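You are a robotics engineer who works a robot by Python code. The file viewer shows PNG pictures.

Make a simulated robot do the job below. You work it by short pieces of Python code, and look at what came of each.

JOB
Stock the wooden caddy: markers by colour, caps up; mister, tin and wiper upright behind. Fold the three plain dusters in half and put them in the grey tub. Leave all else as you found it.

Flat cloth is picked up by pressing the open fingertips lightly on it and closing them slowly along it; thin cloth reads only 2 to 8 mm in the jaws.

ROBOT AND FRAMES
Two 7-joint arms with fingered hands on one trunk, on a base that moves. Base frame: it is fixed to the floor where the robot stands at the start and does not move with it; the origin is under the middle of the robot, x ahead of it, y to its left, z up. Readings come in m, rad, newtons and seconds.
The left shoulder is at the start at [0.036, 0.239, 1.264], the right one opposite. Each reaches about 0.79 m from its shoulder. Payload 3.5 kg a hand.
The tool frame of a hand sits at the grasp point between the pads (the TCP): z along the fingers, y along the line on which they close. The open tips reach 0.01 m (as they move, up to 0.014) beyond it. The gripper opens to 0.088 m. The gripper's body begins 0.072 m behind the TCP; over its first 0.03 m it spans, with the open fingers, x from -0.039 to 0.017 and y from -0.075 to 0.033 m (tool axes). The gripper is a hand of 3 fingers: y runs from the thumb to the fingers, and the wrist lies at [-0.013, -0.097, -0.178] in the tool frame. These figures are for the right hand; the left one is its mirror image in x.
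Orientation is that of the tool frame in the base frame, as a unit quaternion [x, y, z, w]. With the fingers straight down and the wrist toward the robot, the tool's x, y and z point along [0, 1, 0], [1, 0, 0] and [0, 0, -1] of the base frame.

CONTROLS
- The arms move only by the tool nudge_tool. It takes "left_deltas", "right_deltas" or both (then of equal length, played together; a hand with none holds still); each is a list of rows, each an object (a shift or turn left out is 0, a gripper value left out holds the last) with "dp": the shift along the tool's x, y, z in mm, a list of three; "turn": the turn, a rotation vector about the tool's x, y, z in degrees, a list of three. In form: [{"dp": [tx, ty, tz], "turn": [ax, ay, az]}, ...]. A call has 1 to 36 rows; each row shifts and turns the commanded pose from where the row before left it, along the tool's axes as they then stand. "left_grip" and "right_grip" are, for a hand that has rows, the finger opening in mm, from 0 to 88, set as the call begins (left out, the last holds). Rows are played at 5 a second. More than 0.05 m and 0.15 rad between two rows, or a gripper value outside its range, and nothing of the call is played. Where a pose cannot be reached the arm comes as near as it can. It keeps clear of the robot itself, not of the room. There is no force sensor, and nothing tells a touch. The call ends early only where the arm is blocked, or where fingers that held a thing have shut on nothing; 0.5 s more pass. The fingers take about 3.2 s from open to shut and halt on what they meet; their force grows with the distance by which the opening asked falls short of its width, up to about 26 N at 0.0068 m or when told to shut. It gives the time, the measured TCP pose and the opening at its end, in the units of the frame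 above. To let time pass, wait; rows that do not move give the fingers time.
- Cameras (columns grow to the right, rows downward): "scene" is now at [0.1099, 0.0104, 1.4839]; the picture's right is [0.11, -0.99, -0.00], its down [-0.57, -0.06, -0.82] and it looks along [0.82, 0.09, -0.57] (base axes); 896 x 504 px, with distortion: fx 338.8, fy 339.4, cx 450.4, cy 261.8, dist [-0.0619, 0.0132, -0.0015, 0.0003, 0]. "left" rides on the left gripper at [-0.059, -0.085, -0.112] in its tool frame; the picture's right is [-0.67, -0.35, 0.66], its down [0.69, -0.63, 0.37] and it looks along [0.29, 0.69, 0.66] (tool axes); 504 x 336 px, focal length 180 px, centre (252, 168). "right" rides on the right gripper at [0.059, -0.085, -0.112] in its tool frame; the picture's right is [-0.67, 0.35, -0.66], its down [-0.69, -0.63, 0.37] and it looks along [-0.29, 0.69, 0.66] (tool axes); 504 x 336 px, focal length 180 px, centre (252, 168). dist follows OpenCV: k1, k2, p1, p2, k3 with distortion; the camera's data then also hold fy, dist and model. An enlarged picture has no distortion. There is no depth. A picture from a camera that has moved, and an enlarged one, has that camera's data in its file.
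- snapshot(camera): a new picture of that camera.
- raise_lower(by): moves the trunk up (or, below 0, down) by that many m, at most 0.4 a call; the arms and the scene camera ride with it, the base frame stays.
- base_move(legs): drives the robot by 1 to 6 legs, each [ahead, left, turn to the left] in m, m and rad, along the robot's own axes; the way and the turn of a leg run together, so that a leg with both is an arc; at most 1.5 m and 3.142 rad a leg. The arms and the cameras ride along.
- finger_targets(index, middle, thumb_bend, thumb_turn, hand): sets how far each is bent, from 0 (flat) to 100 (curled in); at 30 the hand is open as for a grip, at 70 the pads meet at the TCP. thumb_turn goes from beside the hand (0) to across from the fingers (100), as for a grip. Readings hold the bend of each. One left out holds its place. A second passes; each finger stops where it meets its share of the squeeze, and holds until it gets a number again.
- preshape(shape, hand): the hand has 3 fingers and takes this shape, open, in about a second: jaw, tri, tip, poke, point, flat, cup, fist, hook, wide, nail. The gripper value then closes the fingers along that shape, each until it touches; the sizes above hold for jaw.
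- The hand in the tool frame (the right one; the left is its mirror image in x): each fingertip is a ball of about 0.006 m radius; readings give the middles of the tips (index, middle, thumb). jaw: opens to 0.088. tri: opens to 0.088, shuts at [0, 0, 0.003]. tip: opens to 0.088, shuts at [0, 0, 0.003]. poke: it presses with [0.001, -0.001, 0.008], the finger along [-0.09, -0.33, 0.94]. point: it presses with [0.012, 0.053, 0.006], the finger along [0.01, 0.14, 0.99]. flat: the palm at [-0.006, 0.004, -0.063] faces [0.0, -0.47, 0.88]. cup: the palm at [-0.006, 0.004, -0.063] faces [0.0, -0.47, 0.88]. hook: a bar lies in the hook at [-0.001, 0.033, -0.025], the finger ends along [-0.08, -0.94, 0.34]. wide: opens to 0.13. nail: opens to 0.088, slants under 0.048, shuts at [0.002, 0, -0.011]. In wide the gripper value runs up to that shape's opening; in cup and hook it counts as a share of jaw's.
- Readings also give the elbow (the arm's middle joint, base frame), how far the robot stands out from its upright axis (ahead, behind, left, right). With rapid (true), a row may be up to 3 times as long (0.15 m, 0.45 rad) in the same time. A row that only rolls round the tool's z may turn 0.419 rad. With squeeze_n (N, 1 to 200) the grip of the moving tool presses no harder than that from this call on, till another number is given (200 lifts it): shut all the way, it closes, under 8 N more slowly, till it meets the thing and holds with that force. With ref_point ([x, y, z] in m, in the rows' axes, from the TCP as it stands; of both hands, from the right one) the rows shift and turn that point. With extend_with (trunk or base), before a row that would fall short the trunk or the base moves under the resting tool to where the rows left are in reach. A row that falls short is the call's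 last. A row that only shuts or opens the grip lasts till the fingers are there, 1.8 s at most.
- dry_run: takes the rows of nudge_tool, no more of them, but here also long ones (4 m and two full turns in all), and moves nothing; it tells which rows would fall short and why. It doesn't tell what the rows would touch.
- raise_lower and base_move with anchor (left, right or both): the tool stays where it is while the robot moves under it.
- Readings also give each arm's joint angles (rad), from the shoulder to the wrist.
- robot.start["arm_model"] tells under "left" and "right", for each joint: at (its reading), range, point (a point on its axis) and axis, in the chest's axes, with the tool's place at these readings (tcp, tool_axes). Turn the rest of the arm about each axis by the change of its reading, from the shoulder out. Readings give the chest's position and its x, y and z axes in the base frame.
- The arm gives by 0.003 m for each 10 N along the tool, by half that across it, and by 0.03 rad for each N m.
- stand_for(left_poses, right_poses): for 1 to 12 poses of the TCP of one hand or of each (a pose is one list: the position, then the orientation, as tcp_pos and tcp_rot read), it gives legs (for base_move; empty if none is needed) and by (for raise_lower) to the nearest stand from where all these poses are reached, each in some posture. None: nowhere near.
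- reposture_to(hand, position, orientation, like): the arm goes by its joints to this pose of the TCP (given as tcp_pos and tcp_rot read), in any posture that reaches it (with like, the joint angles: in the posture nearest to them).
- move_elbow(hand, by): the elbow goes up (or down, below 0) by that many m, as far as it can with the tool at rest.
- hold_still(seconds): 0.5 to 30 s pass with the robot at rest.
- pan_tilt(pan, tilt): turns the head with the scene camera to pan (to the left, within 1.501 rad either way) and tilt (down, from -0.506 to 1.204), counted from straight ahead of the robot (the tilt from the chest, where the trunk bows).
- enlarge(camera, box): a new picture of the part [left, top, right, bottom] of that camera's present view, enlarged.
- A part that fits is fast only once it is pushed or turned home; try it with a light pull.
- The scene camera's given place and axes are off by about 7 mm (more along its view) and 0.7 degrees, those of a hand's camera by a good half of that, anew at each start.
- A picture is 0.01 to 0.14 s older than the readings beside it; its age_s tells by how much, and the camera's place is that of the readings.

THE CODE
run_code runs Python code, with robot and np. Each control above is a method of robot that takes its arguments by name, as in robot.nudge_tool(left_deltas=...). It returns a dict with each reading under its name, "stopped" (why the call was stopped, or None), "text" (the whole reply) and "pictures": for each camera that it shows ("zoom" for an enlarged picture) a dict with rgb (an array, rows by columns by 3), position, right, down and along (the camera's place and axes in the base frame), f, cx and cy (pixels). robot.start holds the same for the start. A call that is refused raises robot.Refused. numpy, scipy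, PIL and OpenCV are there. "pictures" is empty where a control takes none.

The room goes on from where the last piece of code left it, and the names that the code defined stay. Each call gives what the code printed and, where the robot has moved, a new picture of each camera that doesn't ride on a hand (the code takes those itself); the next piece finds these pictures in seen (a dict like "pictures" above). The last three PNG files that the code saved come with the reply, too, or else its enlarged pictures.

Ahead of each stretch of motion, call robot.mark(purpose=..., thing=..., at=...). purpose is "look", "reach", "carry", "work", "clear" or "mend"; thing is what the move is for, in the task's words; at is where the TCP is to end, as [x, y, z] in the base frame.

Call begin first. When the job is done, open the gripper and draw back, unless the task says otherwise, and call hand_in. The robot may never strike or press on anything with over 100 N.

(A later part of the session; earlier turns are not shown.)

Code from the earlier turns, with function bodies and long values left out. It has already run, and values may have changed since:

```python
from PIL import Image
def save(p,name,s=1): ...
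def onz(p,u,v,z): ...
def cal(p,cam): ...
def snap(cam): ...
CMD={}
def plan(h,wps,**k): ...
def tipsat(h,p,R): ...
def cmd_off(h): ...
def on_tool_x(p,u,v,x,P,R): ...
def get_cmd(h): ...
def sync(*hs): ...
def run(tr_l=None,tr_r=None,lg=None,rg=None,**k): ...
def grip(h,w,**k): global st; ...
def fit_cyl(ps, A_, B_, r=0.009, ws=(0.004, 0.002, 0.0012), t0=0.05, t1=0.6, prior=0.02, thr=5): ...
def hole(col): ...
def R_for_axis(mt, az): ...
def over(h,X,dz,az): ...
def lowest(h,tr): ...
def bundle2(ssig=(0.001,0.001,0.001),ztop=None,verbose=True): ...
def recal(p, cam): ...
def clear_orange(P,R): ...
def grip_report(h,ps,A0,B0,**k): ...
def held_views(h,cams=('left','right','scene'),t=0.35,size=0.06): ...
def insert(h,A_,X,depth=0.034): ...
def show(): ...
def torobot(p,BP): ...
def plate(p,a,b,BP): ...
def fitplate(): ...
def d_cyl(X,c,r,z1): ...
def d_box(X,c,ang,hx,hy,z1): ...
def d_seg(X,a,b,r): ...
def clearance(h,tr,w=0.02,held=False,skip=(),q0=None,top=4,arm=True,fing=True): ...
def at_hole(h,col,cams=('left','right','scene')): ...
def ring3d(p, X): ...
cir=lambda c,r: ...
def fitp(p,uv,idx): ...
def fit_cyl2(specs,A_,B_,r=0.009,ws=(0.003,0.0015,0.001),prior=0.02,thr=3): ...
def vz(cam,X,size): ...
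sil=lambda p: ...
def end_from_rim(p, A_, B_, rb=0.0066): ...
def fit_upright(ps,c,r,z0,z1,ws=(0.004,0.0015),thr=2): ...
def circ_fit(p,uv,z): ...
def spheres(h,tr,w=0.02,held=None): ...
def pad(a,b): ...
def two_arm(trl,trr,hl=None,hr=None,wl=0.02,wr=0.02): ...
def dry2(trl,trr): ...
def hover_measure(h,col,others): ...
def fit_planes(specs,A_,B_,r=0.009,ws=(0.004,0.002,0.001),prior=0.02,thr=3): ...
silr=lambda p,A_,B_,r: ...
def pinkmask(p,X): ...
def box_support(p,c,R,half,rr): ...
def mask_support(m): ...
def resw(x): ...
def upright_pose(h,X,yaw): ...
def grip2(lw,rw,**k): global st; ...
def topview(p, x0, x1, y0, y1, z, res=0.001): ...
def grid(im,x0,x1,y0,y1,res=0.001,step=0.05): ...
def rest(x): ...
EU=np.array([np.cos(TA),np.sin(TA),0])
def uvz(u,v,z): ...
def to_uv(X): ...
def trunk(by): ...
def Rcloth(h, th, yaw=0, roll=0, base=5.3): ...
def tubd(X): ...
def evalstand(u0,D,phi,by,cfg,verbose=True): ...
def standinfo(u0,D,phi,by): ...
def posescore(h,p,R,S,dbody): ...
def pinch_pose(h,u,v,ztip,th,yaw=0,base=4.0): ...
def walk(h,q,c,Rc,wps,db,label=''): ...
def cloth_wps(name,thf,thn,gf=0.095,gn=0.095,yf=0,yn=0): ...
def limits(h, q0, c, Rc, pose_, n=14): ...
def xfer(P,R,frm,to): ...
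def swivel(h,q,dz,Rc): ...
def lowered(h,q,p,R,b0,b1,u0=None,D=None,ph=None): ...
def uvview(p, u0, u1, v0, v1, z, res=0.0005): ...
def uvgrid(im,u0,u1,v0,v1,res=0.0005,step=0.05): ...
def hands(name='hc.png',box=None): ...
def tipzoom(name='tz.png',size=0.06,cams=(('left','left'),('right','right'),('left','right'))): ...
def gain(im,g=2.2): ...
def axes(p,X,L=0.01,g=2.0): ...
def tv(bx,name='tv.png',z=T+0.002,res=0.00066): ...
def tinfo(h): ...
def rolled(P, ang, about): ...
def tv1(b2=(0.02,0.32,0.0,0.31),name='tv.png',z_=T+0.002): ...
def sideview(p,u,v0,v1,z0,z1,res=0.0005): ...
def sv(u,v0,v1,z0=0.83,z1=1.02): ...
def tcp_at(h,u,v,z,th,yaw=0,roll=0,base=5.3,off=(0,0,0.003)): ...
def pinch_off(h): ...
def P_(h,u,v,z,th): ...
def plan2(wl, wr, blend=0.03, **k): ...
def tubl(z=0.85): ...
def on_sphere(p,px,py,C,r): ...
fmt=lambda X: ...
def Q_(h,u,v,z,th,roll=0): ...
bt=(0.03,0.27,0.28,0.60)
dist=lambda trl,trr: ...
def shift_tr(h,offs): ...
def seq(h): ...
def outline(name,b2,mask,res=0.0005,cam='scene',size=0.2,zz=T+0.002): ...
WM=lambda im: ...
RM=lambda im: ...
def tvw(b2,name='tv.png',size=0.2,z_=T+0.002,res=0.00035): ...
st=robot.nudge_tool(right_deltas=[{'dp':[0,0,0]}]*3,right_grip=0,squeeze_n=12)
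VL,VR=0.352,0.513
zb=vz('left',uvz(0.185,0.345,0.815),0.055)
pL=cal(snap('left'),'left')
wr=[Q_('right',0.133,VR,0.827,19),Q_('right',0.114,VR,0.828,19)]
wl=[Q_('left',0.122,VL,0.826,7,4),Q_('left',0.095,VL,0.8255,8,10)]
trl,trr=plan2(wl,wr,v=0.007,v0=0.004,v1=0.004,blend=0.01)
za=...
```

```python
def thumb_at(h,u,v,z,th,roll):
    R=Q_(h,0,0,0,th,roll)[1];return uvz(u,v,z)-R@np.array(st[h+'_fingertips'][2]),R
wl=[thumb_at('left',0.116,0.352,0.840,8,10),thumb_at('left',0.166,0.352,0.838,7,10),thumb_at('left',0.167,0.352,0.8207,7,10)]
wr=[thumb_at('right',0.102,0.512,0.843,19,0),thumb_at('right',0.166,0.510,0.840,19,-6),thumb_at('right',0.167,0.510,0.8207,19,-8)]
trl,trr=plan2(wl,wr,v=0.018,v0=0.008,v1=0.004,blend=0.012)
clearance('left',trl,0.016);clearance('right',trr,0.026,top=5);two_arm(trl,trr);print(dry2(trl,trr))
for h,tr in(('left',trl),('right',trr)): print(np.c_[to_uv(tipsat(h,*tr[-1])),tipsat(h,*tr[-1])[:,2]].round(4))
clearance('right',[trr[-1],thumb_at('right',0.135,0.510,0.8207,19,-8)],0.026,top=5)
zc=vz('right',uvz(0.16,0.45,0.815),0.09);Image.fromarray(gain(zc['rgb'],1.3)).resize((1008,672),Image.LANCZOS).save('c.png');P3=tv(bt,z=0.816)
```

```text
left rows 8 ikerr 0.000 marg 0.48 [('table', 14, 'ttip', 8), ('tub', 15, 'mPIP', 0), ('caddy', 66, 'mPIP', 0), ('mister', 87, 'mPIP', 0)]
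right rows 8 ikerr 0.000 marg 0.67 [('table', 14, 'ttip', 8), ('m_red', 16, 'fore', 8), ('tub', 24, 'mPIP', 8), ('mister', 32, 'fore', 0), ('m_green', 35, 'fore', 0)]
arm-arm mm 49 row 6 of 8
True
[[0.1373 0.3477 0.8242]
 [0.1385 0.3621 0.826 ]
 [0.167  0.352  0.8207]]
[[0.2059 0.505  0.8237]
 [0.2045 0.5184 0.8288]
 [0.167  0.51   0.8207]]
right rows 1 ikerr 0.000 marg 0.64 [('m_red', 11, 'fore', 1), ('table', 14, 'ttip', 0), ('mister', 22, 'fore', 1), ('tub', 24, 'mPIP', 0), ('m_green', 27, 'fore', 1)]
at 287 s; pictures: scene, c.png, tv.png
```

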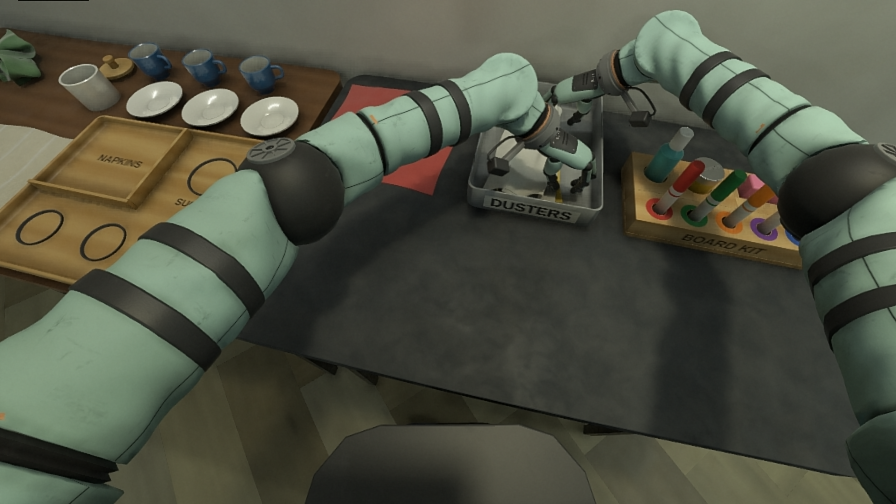

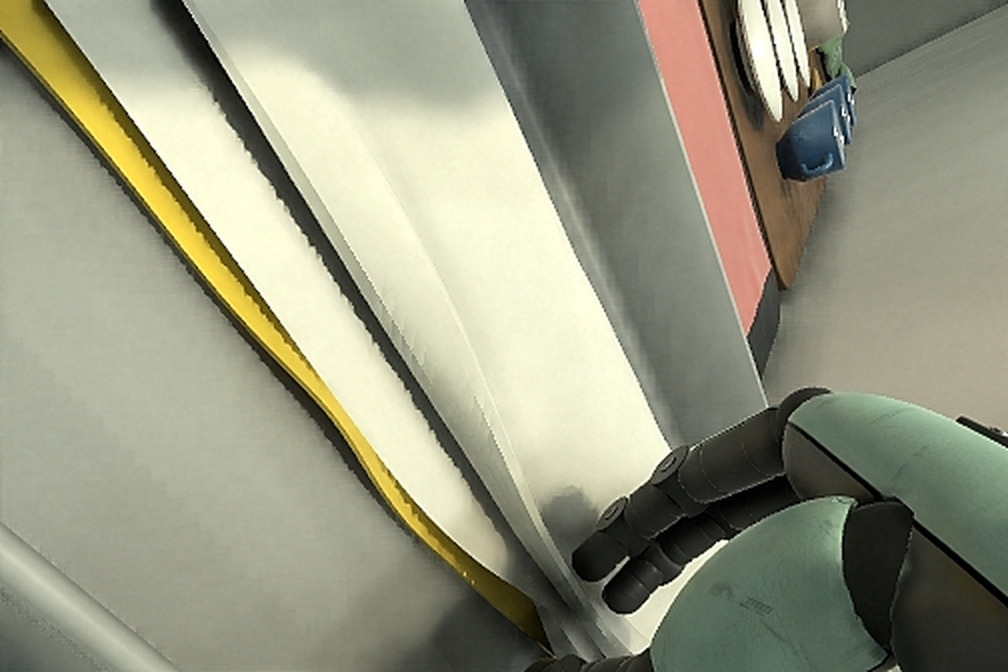

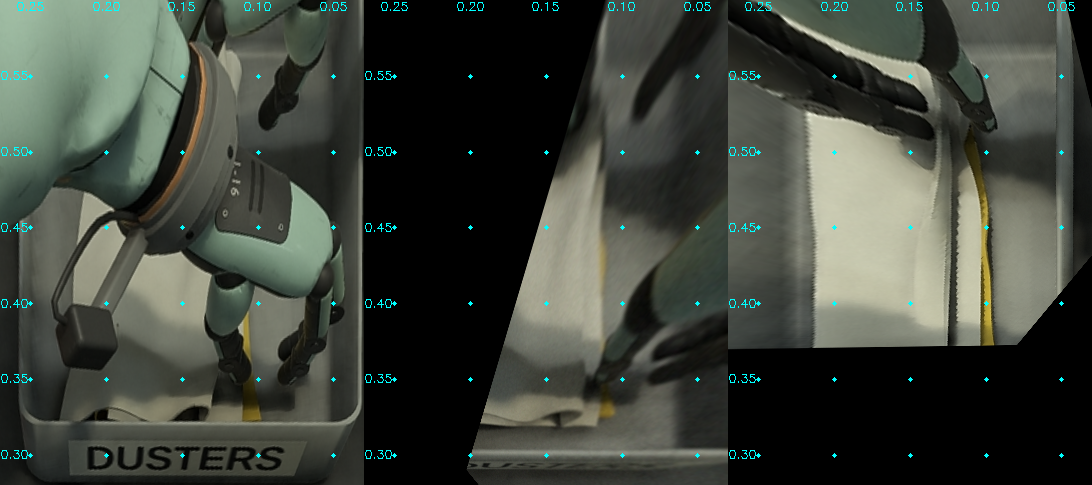

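```python
trl=plan('left',[thumb_at('left',0.116,0.352,0.840,8,10),thumb_at('left',0.168,0.350,0.838,7,10),thumb_at('left',0.168,0.350,0.8207,7,10),thumb_at('left',0.146,0.350,0.8207,7,10)],v=0.016,v0=0.008,v1=0.004,acc=0.004,blend=0.008)
trr=plan('right',[(CMD['right'][0]+[0,0,0.06],CMD['right'][1])],v=0.02)
print(np.round([fmt(t[0]+t[1]@np.array(st['left_fingertips'][2])) for t in trl],3))
trl,trr=pad(trl,trr);clearance('left',trl,0.016);clearance('right',trr,0.026);two_arm(trl,trr)
if dry2(trl,trr):
    robot.mark(purpose='work',thing='white duster',at=[float(x) for x in trl[-1][0]])
    run(trl,trr);tinfo('left');hands();P3=tv(bt,z=0.812)
    zb=vz('left',uvz(0.17,0.345,0.815),0.06);Image.fromarray(gain(zb['rgb'],1.6)).resize((1008,672),Image.LANCZOS).save('b.png')
```

```text
[[0.111 0.351 0.822]
 [0.113 0.351 0.828]
 [0.118 0.352 0.838]
 [0.131 0.351 0.839]
 [0.147 0.351 0.839]
 [0.161 0.35  0.838]
 [0.168 0.35  0.83 ]
 [0.164 0.35  0.821]
 [0.156 0.35  0.821]
 [0.15  0.35  0.821]
 [0.146 0.35  0.821]]
left rows 10 ikerr 0.000 marg 0.48 [('table', 14, 'ttip', 8), ('tub', 15, 'mPIP', 0), ('caddy', 66, 'mPIP', 0), ('mister', 87, 'mPIP', 0)]
right rows 10 ikerr 0.000 marg 0.66 [('table', 19, 'itip', 0), ('tub', 28, 'tIP', 0), ('m_red', 29, 'fore', 0), ('mister', 32, 'fore', 0)]
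arm-arm mm 60 row 0 of 10
t 289.7 rows 10 stopped None chest [1.0075, 0.4909, 1.085]
  left [ 1.0192 -0.0567  0.8249] err mm [ 1.2 -1.  -0.6] deg [-0.03 -0.08 -0.03] w 0.0147 elb [1.283, 0.218, 1.021] q [1.573, 0.194, -1.189, 0.824, 2.274, -1.073, -0.874]
  right [ 1.0171 -0.2177  0.8905] err mm [-0.5  0.   0.4] deg [ 0.09  0.19 -0.24] w 0.0243 elb [0.76, 0.066, 1.064] q [1.489, 0.857, -1.051, 0.922, 2.185, -1.187, -0.892]
  ! ["left joints allow a turn about the tool's z of: [0.175, -0.524]", "right joints allow a turn about the tool's z of: [0.524, -0.349]"]
left t 289.7 w 0.0147 bend [63.0, 63.0, 63.0, 100.0] tips uvz [[0.1187, 0.3465, 0.8237], [0.1186, 0.3612, 0.8254], [0.1471, 0.3511, 0.8202]] lag [ 1.2 -1.  -0.6] None
at 290 s; pictures: scene, hc.png, tv.png, b.png
```

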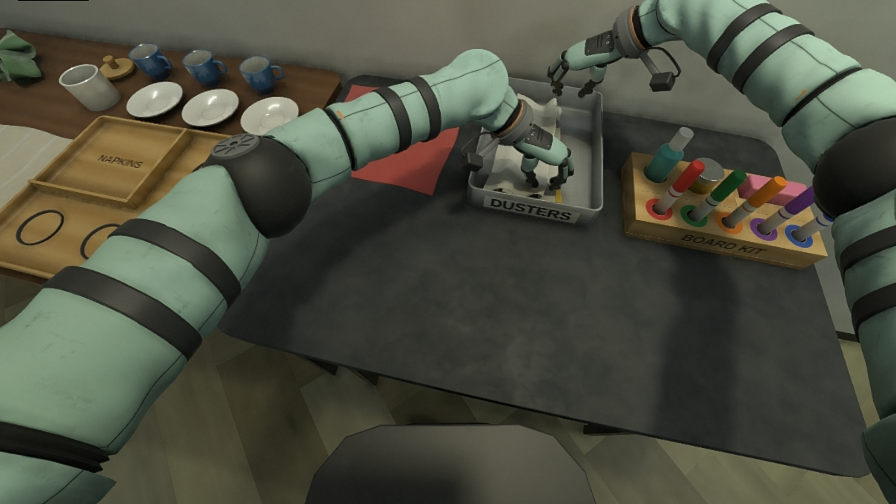

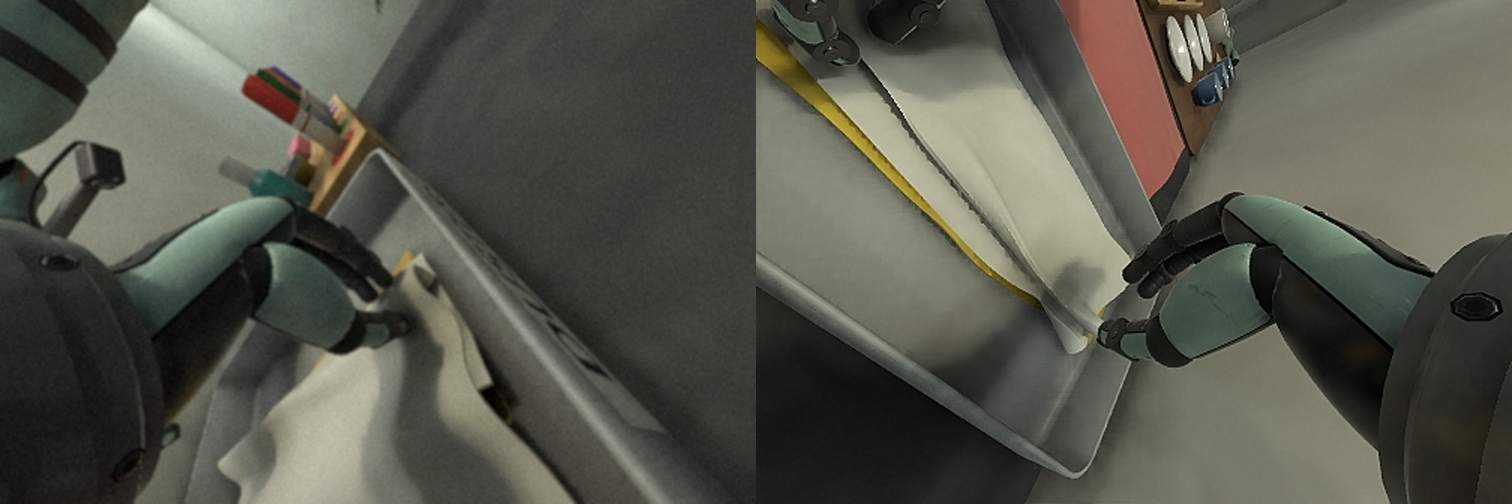

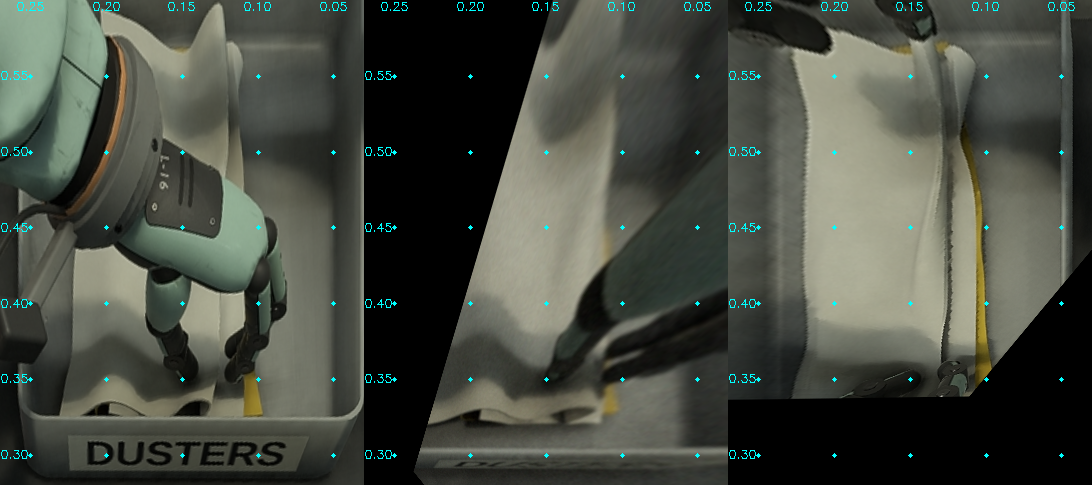

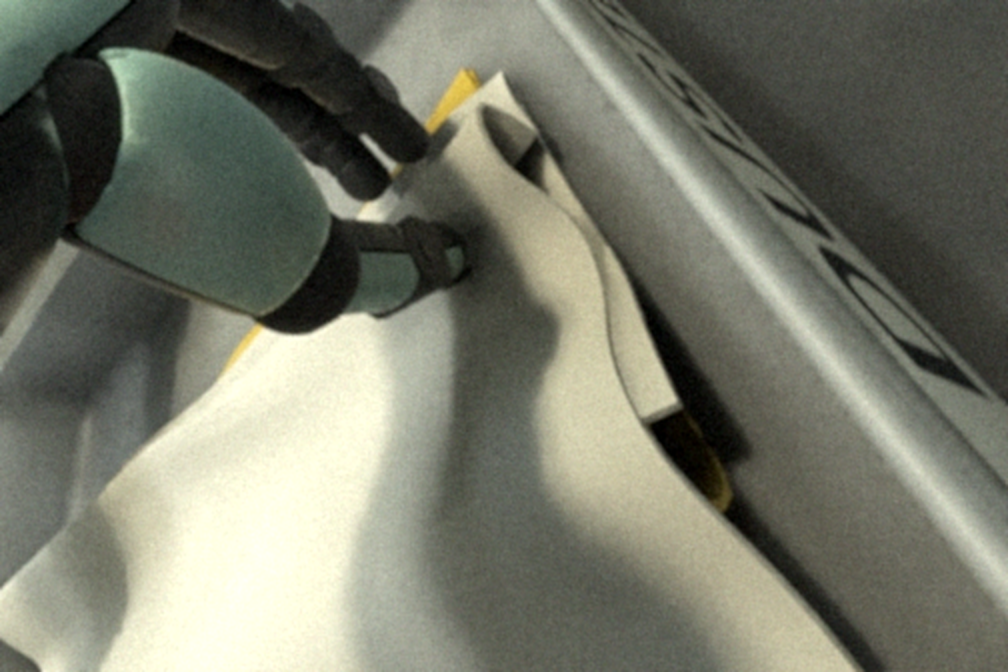

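```python
robot.mark(purpose='work',thing='white duster',at=[float(x) for x in CMD['left'][0]-EU*0.012])
run(shift_tr('left',[(0.002,0,-0.0028),(-0.001,0,-0.003),(-0.005,0,-0.003),(-0.009,0,-0.003),(-0.012,0,-0.003)]),None);tinfo('left');P3=tv(bt,z=0.812)
zb=vz('left',uvz(0.17,0.345,0.815),0.06);Image.fromarray(gain(zb['rgb'],1.6)).resize((1008,672),Image.LANCZOS).save('b.png')
```

```text
t 291.1 rows 5 stopped None chest [1.0074, 0.4909, 1.085]
  left [ 1.0071 -0.0582  0.8221] err mm [ 1.1 -1.4 -0.4] deg [ 0.04  0.01 -0.05] w 0.0147 elb [1.27, 0.217, 1.02] q [1.58, 0.15, -1.182, 0.773, 2.269, -1.073, -0.887]
  ! ["left joints allow a turn about the tool's z of: [0.175, -0.524]"]
left t 291.1 w 0.0147 bend [63.0, 63.0, 63.0, 100.0] tips uvz [[0.1065, 0.3469, 0.821], [0.1064, 0.3616, 0.8226], [0.1349, 0.3515, 0.8173]] lag [ 1.1 -1.4 -0.4] None
at 291 s; pictures: scene, tv.png, b.png
```

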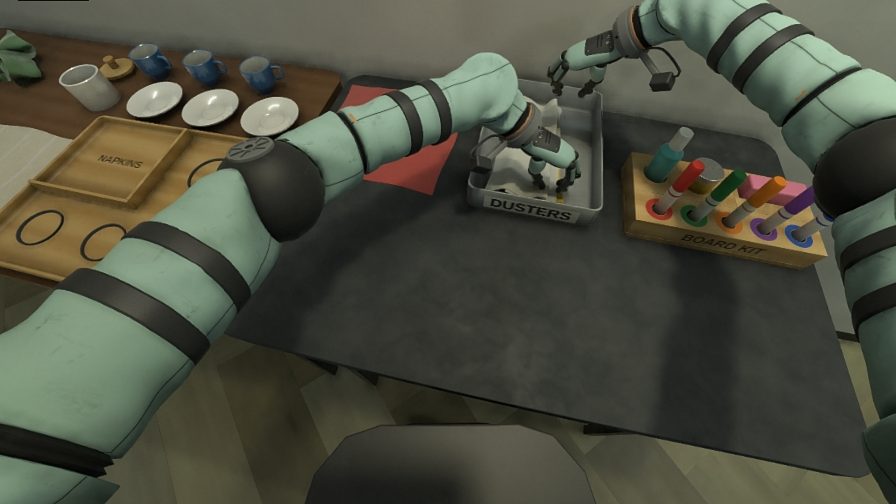

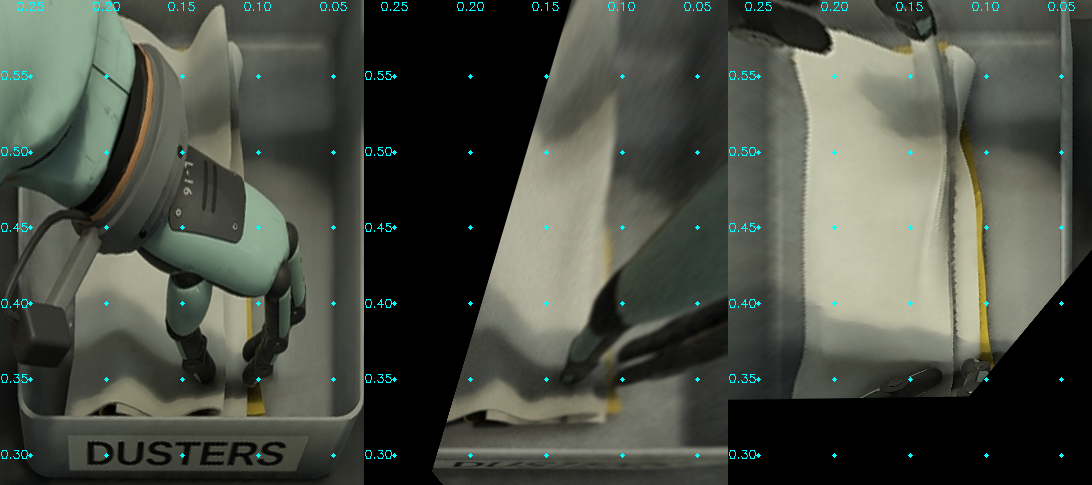

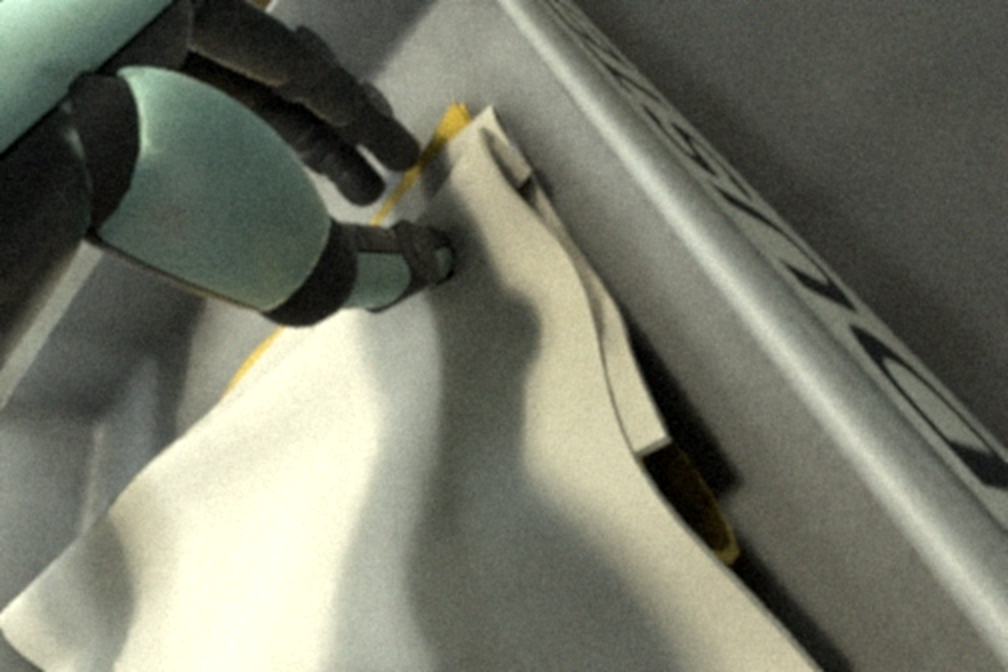

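```python
robot.mark(purpose='work',thing='white duster',at=[float(x) for x in CMD['left'][0]-EU*0.018])
tr=shift_tr('left',[(-0.001,0,-0.0014),(-0.005,0,-0.0016),(-0.010,0,-0.0016),(-0.015,0,-0.0016),(-0.018,0,-0.0016)]);clearance('left',tr,0.016)
run(tr,None);tinfo('left');P3=tv(bt,z=0.812)
zb=vz('left',uvz(0.16,0.345,0.815),0.06);Image.fromarray(gain(zb['rgb'],1.6)).resize((1008,672),Image.LANCZOS).save('b.png')
```

```text
left rows 5 ikerr 0.000 marg 0.48 [('table', 9, 'ttip', 2), ('tub', 15, 'mPIP', 5), ('caddy', 70, 'mPIP', 5), ('mister', 92, 'mPIP', 5)]
t 292.6 rows 5 stopped None chest [1.0074, 0.491, 1.085]
  left [ 0.9897 -0.0599  0.8207] err mm [ 1.6 -1.4 -0.2] deg [-0.03 -0.08 -0.03] w 0.0166 elb [1.25, 0.216, 1.02] q [1.593, 0.087, -1.173, 0.7, 2.264, -1.073, -0.897]
  ! ["left joints allow a turn about the tool's z of: [0.0, -0.524]"]
left t 292.6 w 0.0166 bend [63.0, 63.0, 62.0, 100.0] tips uvz [[0.0891, 0.347, 0.8195], [0.0889, 0.3617, 0.8212], [0.1162, 0.3521, 0.8167]] lag [ 1.6 -1.4 -0.2] None
at 293 s; pictures: scene, tv.png, b.png
```

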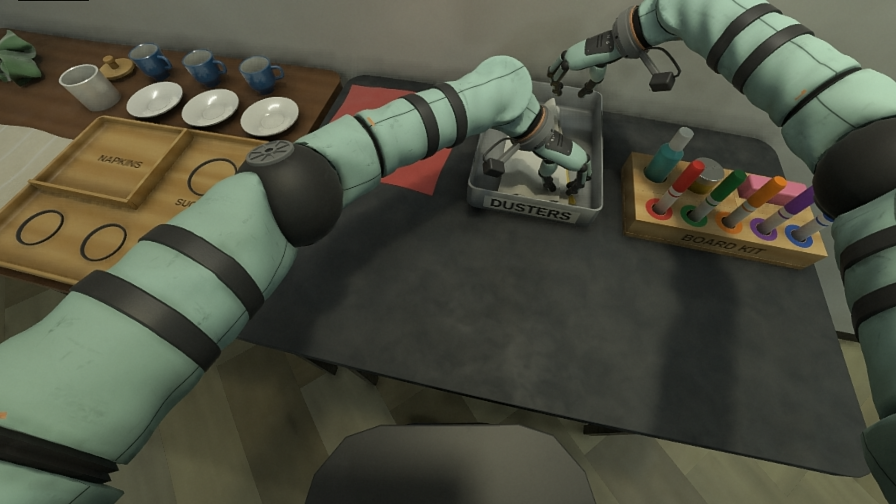

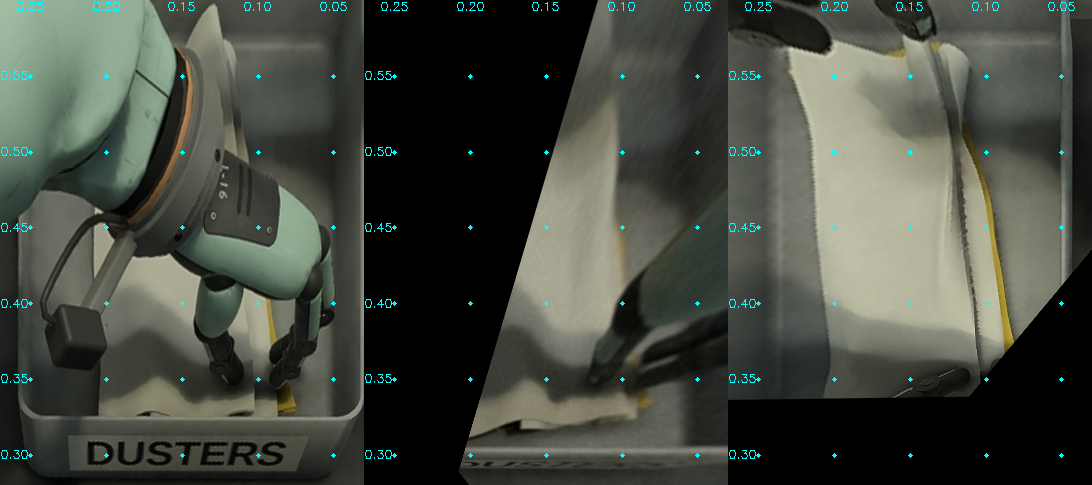

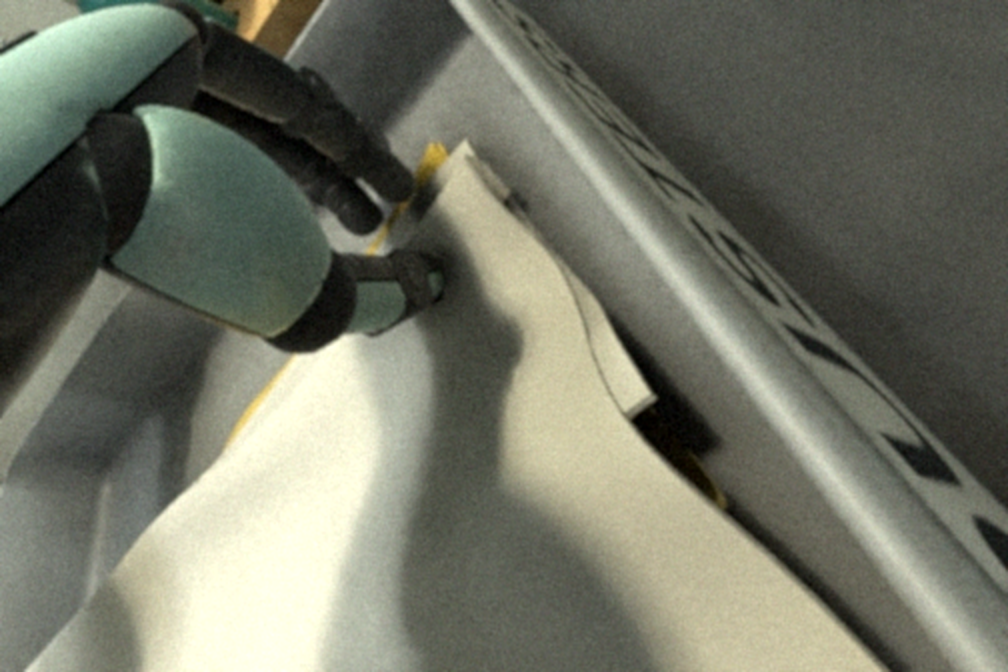

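```python
GLp=pinch_pose('left',0.122,0.353,0.8140,6,base=5.3)
up=(CMD['left'][0]+[0,0,0.013],CMD['left'][1])
trl=plan('left',[up,(GLp[0]+[0,0,0.014],GLp[1]),GLp],v=0.01,v0=0.008,v1=0.003,acc=0.004,blend=0.006)
clearance('left',trl,0.044);print(len(trl))
if dry2(trl,[CMD['right']]*2):
    robot.mark(purpose='mend',thing='white duster',at=[float(x) for x in GLp[0]])
    run(trl[:2],None);run(trl[1:],None,lg=44,squeeze_n=10);tinfo('left');P3=tv(bt,z=0.810)
    zb=vz('left',uvz(0.14,0.345,0.815),0.06);Image.fromarray(gain(zb['rgb'],1.6)).resize((1008,672),Image.LANCZOS).save('b.png')
```

```text
left rows 9 ikerr 0.000 marg 0.46 [('table', 7, 'ttip', 0), ('tub', 12, 'mDIP', 0), ('caddy', 66, 'mPIP', 0), ('mister', 88, 'mPIP', 0)]
10
t 293.3 rows 1 stopped None chest [1.0075, 0.491, 1.085]
  left [ 0.989  -0.0601  0.8271] err mm [ 0.9 -1.6 -0.5] deg [-0.12  0.   -0.03] w 0.0134 elb [1.251, 0.216, 1.023] q [1.602, 0.093, -1.171, 0.712, 2.264, -1.079, -0.881]
  ! ["left joints allow a turn about the tool's z of: [0.175, -0.524]"]
t 295.3 rows 8 stopped None chest [1.0072, 0.4916, 1.0851]
  left [ 1.0105 -0.0608  0.8181] err mm [ 1.4 -1.6  1.3] deg [ 0.17 -0.24  0.06] w 0.0422 elb [1.239, 0.213, 1.034] q [1.651, 0.063, -1.216, 0.627, 2.241, -1.187, -0.81]
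  ! ["left joints allow a turn about the tool's z of: [0.0, -0.524]"]
left t 295.3 w 0.0422 bend [50.0, 50.0, 52.0, 100.0] tips uvz [[0.0943, 0.3499, 0.8144], [0.0952, 0.3635, 0.817], [0.1512, 0.3566, 0.8151]] lag [ 1.4 -1.6  1.3] None
at 295 s; pictures: scene, tv.png, b.png
```

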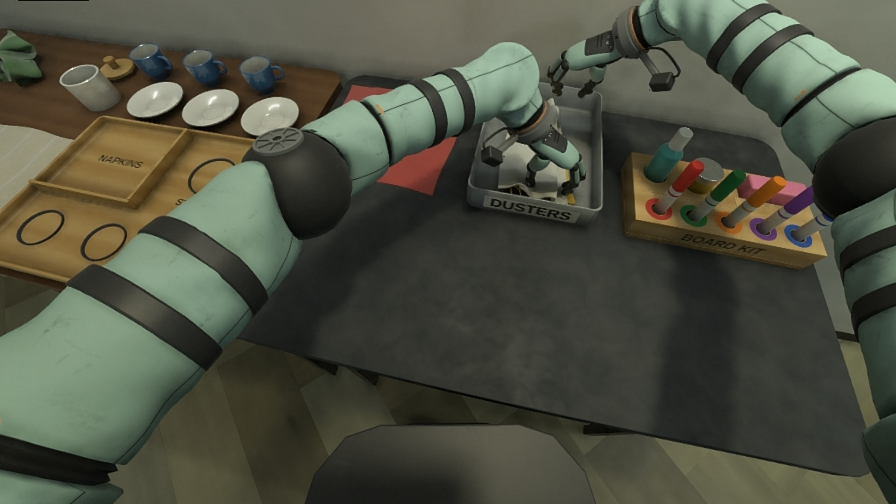

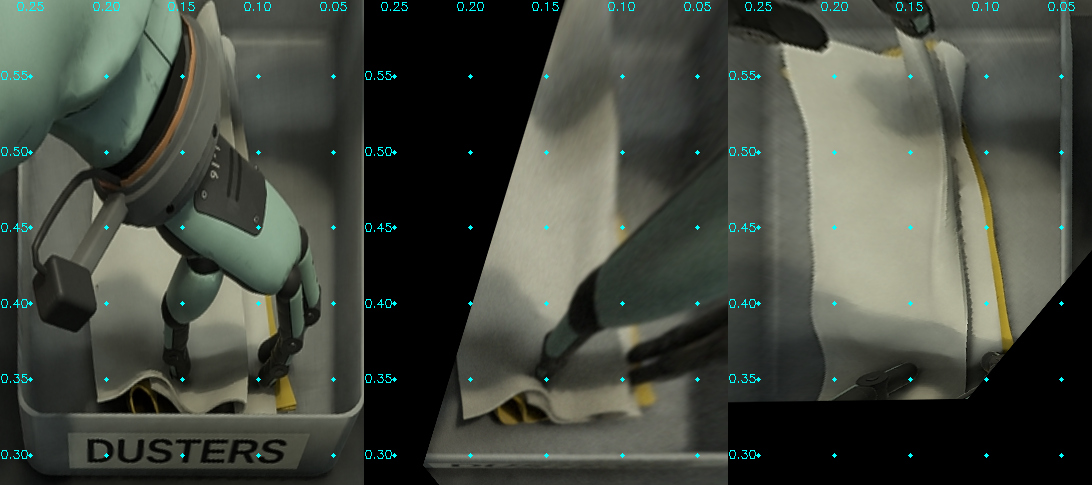

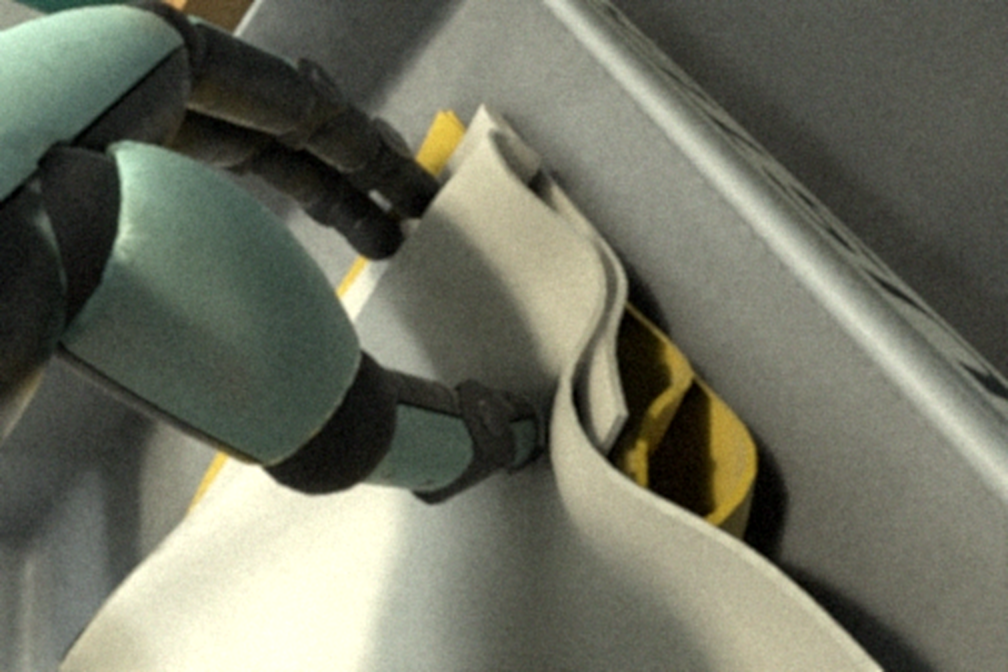

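```python
robot.mark(purpose='work',thing='white duster',at=[float(x) for x in GLp[0]])
P1=rolled(CMD['left'],1.0,[0,0.028,0.003]);run([CMD['left'],P1],None)
st=robot.finger_targets(thumb_bend=64,hand='left');tinfo('left');P3=tv(bt,z=0.810)
zb=vz('left',uvz(0.14,0.345,0.815),0.06);Image.fromarray(gain(zb['rgb'],1.6)).resize((1008,672),Image.LANCZOS).save('b.png')
```

```text
t 295.8 rows 1 stopped None chest [1.0074, 0.4912, 1.085]
  left [ 1.0099 -0.0608  0.8176] err mm [ 0.8 -1.6  0.3] deg [-0.22  0.09 -0.01] w 0.0435 elb [1.238, 0.213, 1.035] q [1.656, 0.063, -1.225, 0.634, 2.231, -1.182, -0.799]
  ! ["left joints allow a turn about the tool's z of: [0.0, -0.524]"]
left t 296.7 w 0.0285 bend [50.0, 50.0, 64.0, 100.0] tips uvz [[0.0949, 0.351, 0.8144], [0.0948, 0.3638, 0.817], [0.1374, 0.3536, 0.8153]] lag [ 1.  -1.9  1. ] None
at 297 s; pictures: scene, tv.png, b.png
```

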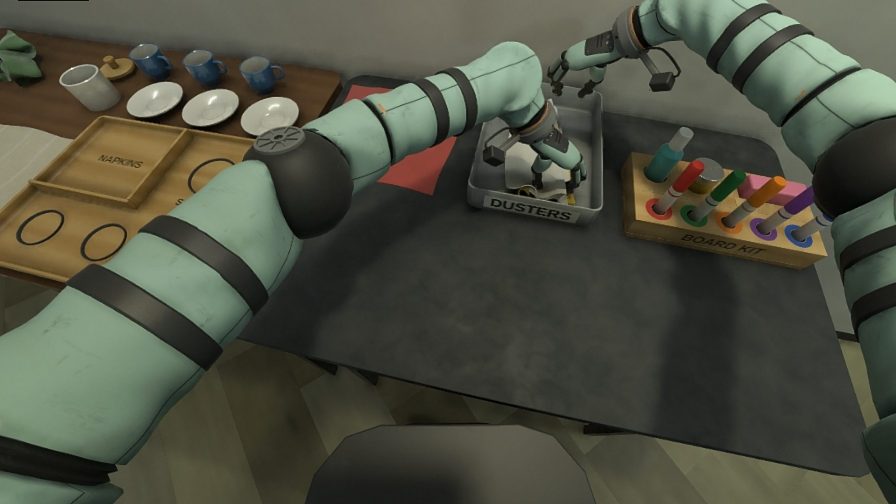

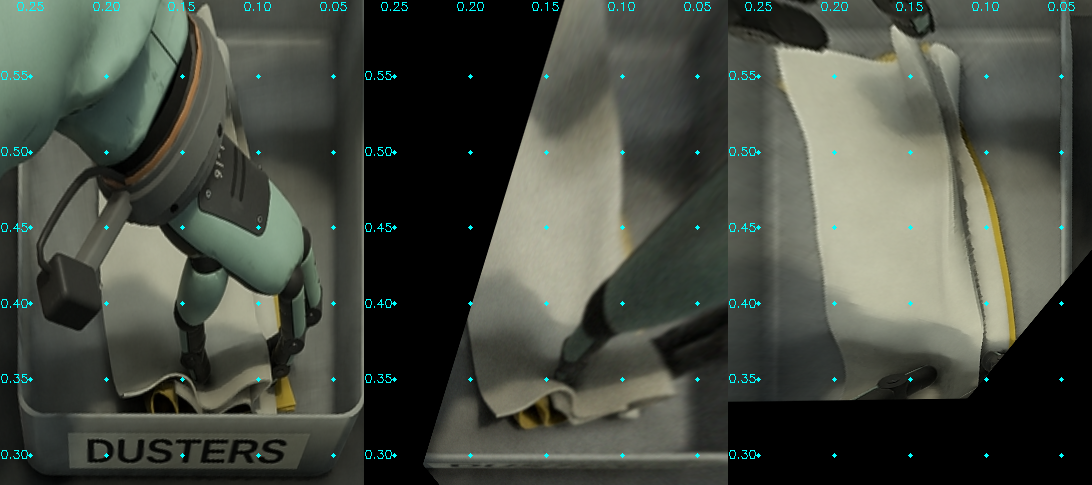

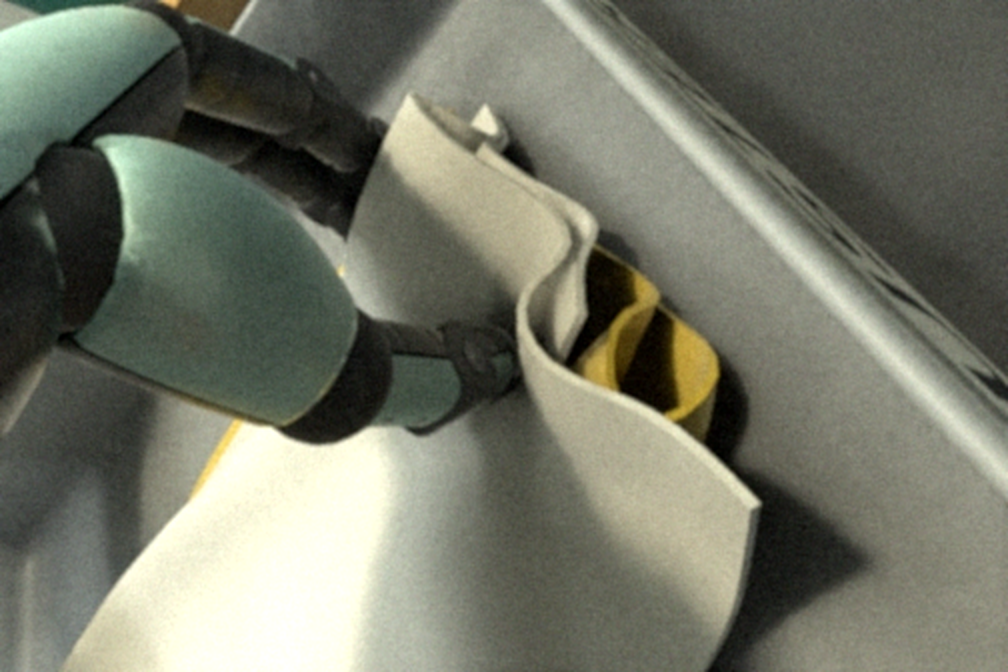

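```python
robot.mark(purpose='mend',thing='white duster',at=[float(x) for x in CMD['left'][0]+[0,0,0.05]])
st=robot.finger_targets(thumb_bend=48,hand='left');tinfo('left')
run(shift_tr('left',[(0,0,0.006),(0.002,0,0.018),(0.008,-0.002,0.034),(0.018,-0.006,0.048),(0.028,-0.01,0.056)]),None);tinfo('left');P3=tv(bt,z=0.812)
zb=vz('left',uvz(0.15,0.345,0.815),0.06);Image.fromarray(gain(zb['rgb'],1.6)).resize((1008,672),Image.LANCZOS).save('b.png')
za=vz('scene',uvz(0.15,0.42,0.82),0.11);save(za,'a.png',1.3)
```

```text
left t 297.8 w 0.041 bend [50.0, 50.0, 53.0, 100.0] tips uvz [[0.0945, 0.3485, 0.8143], [0.094, 0.3635, 0.8167], [0.1512, 0.3546, 0.8145]] lag [ 0.2 -1.8  0.7] None
t 299.3 rows 5 stopped None chest [1.0073, 0.4913, 1.0861]
  left [ 1.0368 -0.0477  0.8731] err mm [ 0.7 -1.1 -0.2] deg [-0.22  0.09 -0.01] w 0.0429 elb [1.294, 0.212, 1.07] q [1.716, 0.272, -1.274, 0.935, 2.278, -1.183, -0.644]
  ! ["left joints allow a turn about the tool's z of: [0.349, -0.698]"]
left t 299.3 w 0.0429 bend [50.0, 50.0, 46.0, 100.0] tips uvz [[0.1231, 0.3378, 0.8694], [0.1226, 0.3529, 0.8718], [0.181, 0.3446, 0.8693]] lag [ 0.7 -1.1 -0.2] None
at 299 s; pictures: scene, tv.png, b.png, a.png
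```

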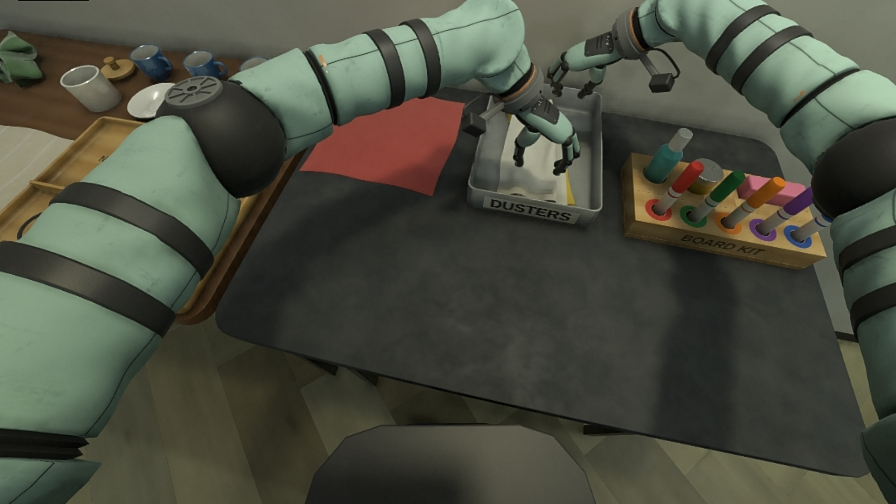

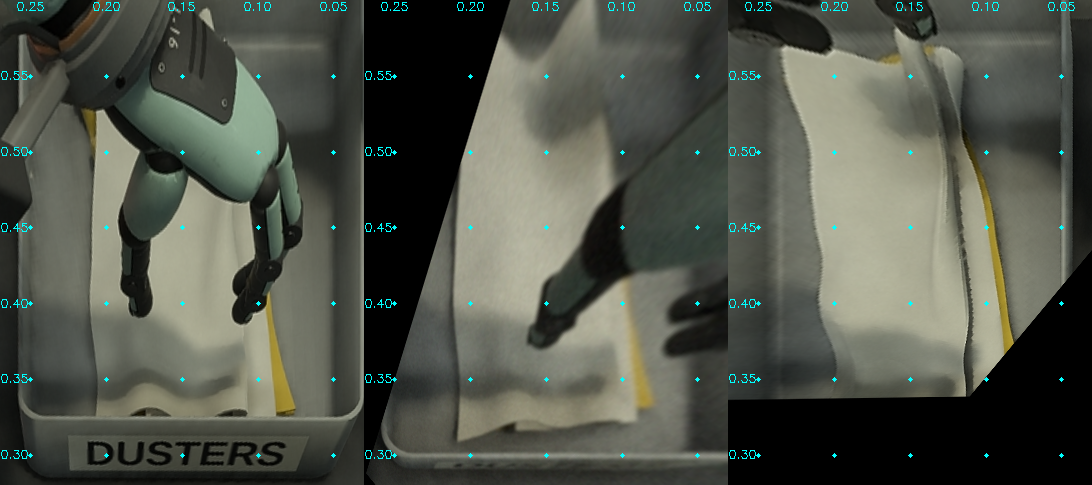

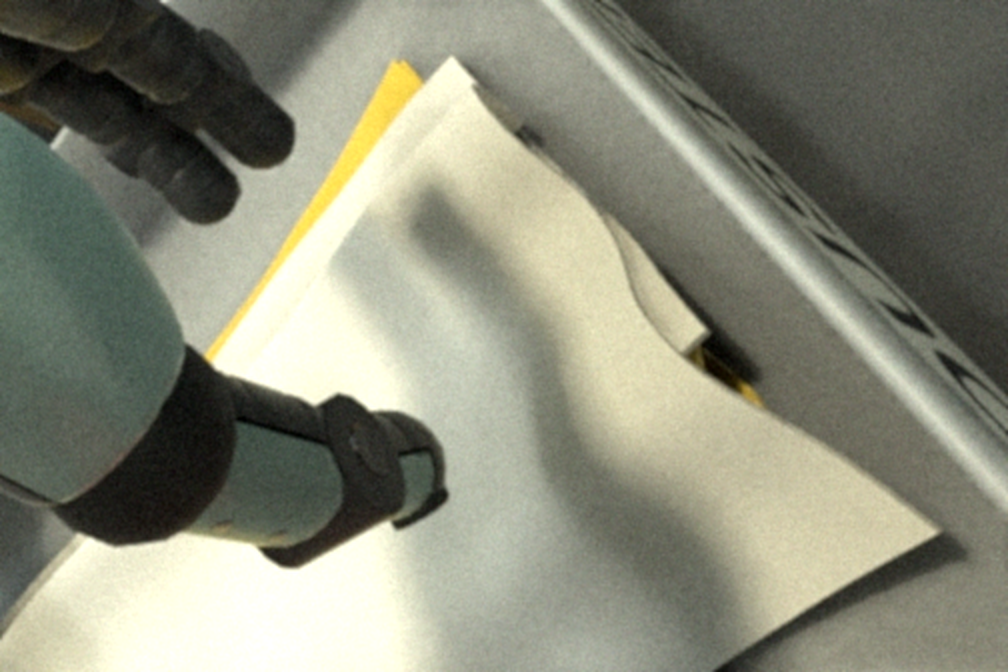

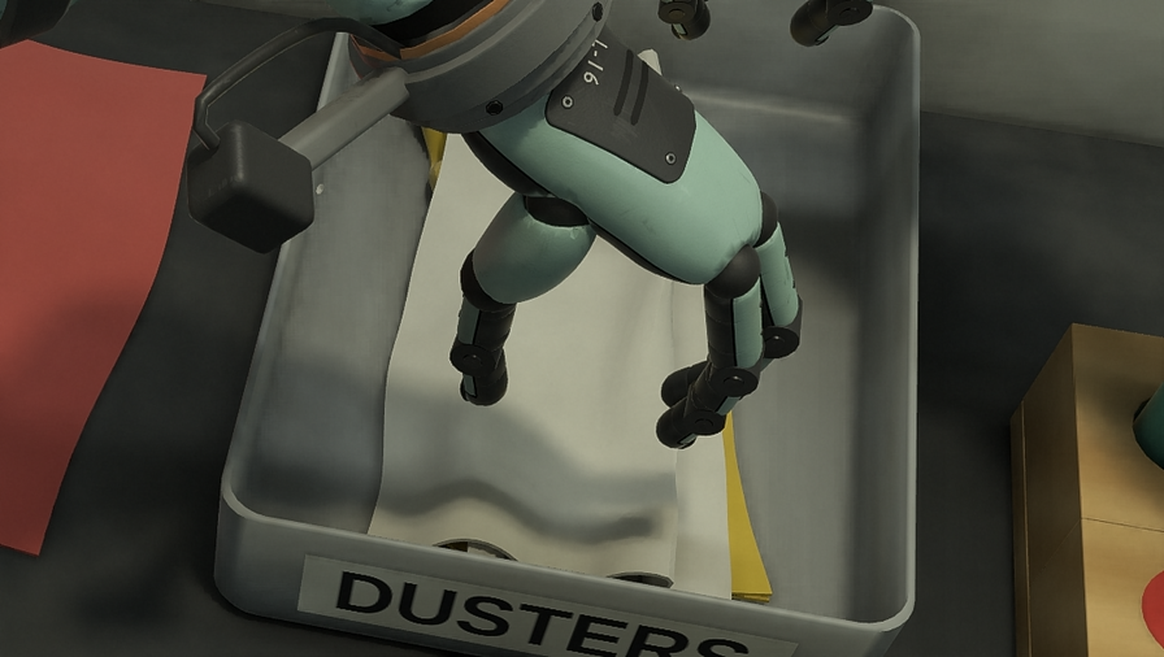

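```python
robot.mark(purpose='mend',thing='white duster',at=[float(x) for x in uvz(0.121,0.348,0.817)])
st=robot.finger_targets(thumb_bend=62,hand='left');ft=np.array(st['left_fingertips']);print(ft)
best=None
for ro in np.arange(-6,6,0.25):
    R=Q_('left',0,0,0,5,ro)[1];z=(ft@R.T)[:,2];e=abs((z[2]-z[0])-0.0008)
    if best is None or e<best[0]: best=(e,ro,R)
R=best[2];G=(uvz(0.0925,0.344,0.8142)-R@ft[0],R);print(best[1],np.c_[to_uv(tipsat('left',*G)),tipsat('left',*G)[:,2]].round(4))
trl=plan('left',[(G[0]+[0,0,0.018],R),G],v=0.02,v0=0.008,v1=0.003,acc=0.005,blend=0.012);clearance('left',trl,0.044)
if dry2(trl,[CMD['right']]*2):
    run(trl,None);tinfo('left')
    zb=vz('left',uvz(0.125,0.342,0.815),0.045);Image.fromarray(gain(zb['rgb'],1.6)).resize((1008,672),Image.LANCZOS).save('b.png')
    za=vz('scene',uvz(0.125,0.36,0.82),0.05);save(za,'a.png',1.2)
```

```text
[[-0.0064  0.0275  0.0034]
 [ 0.0088  0.0281  0.0027]
 [-0.0024 -0.0151  0.0029]]
0.0 [[0.0925 0.344  0.8142]
 [0.0919 0.3591 0.8162]
 [0.1351 0.3479 0.815 ]]
left rows 7 ikerr 0.000 marg 0.43 [('table', 8, 'itip', 7), ('tub', 21, 'mPIP', 7), ('caddy', 77, 'mPIP', 7), ('mister', 100, 'mPIP', 6)]
t 301.8 rows 7 stopped None chest [1.0072, 0.4914, 1.0861]
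  left [ 1.0073 -0.0585  0.8184] err mm [ 0.5 -1.7  0.3] deg [ 0.05 -0.01 -0.02] w 0.0285 elb [1.228, 0.213, 1.04] q [1.674, 0.035, -1.243, 0.581, 2.272, -1.213, -0.799]
  ! ["left joints allow a turn about the tool's z of: [0.0, -0.524]"]
left t 301.8 w 0.0285 bend [50.0, 50.0, 63.0, 100.0] tips uvz [[0.0928, 0.3457, 0.8145], [0.0922, 0.3608, 0.8165], [0.1362, 0.3486, 0.8153]] lag [ 0.5 -1.7  0.3] None
at 302 s; pictures: scene, b.png, a.png
```

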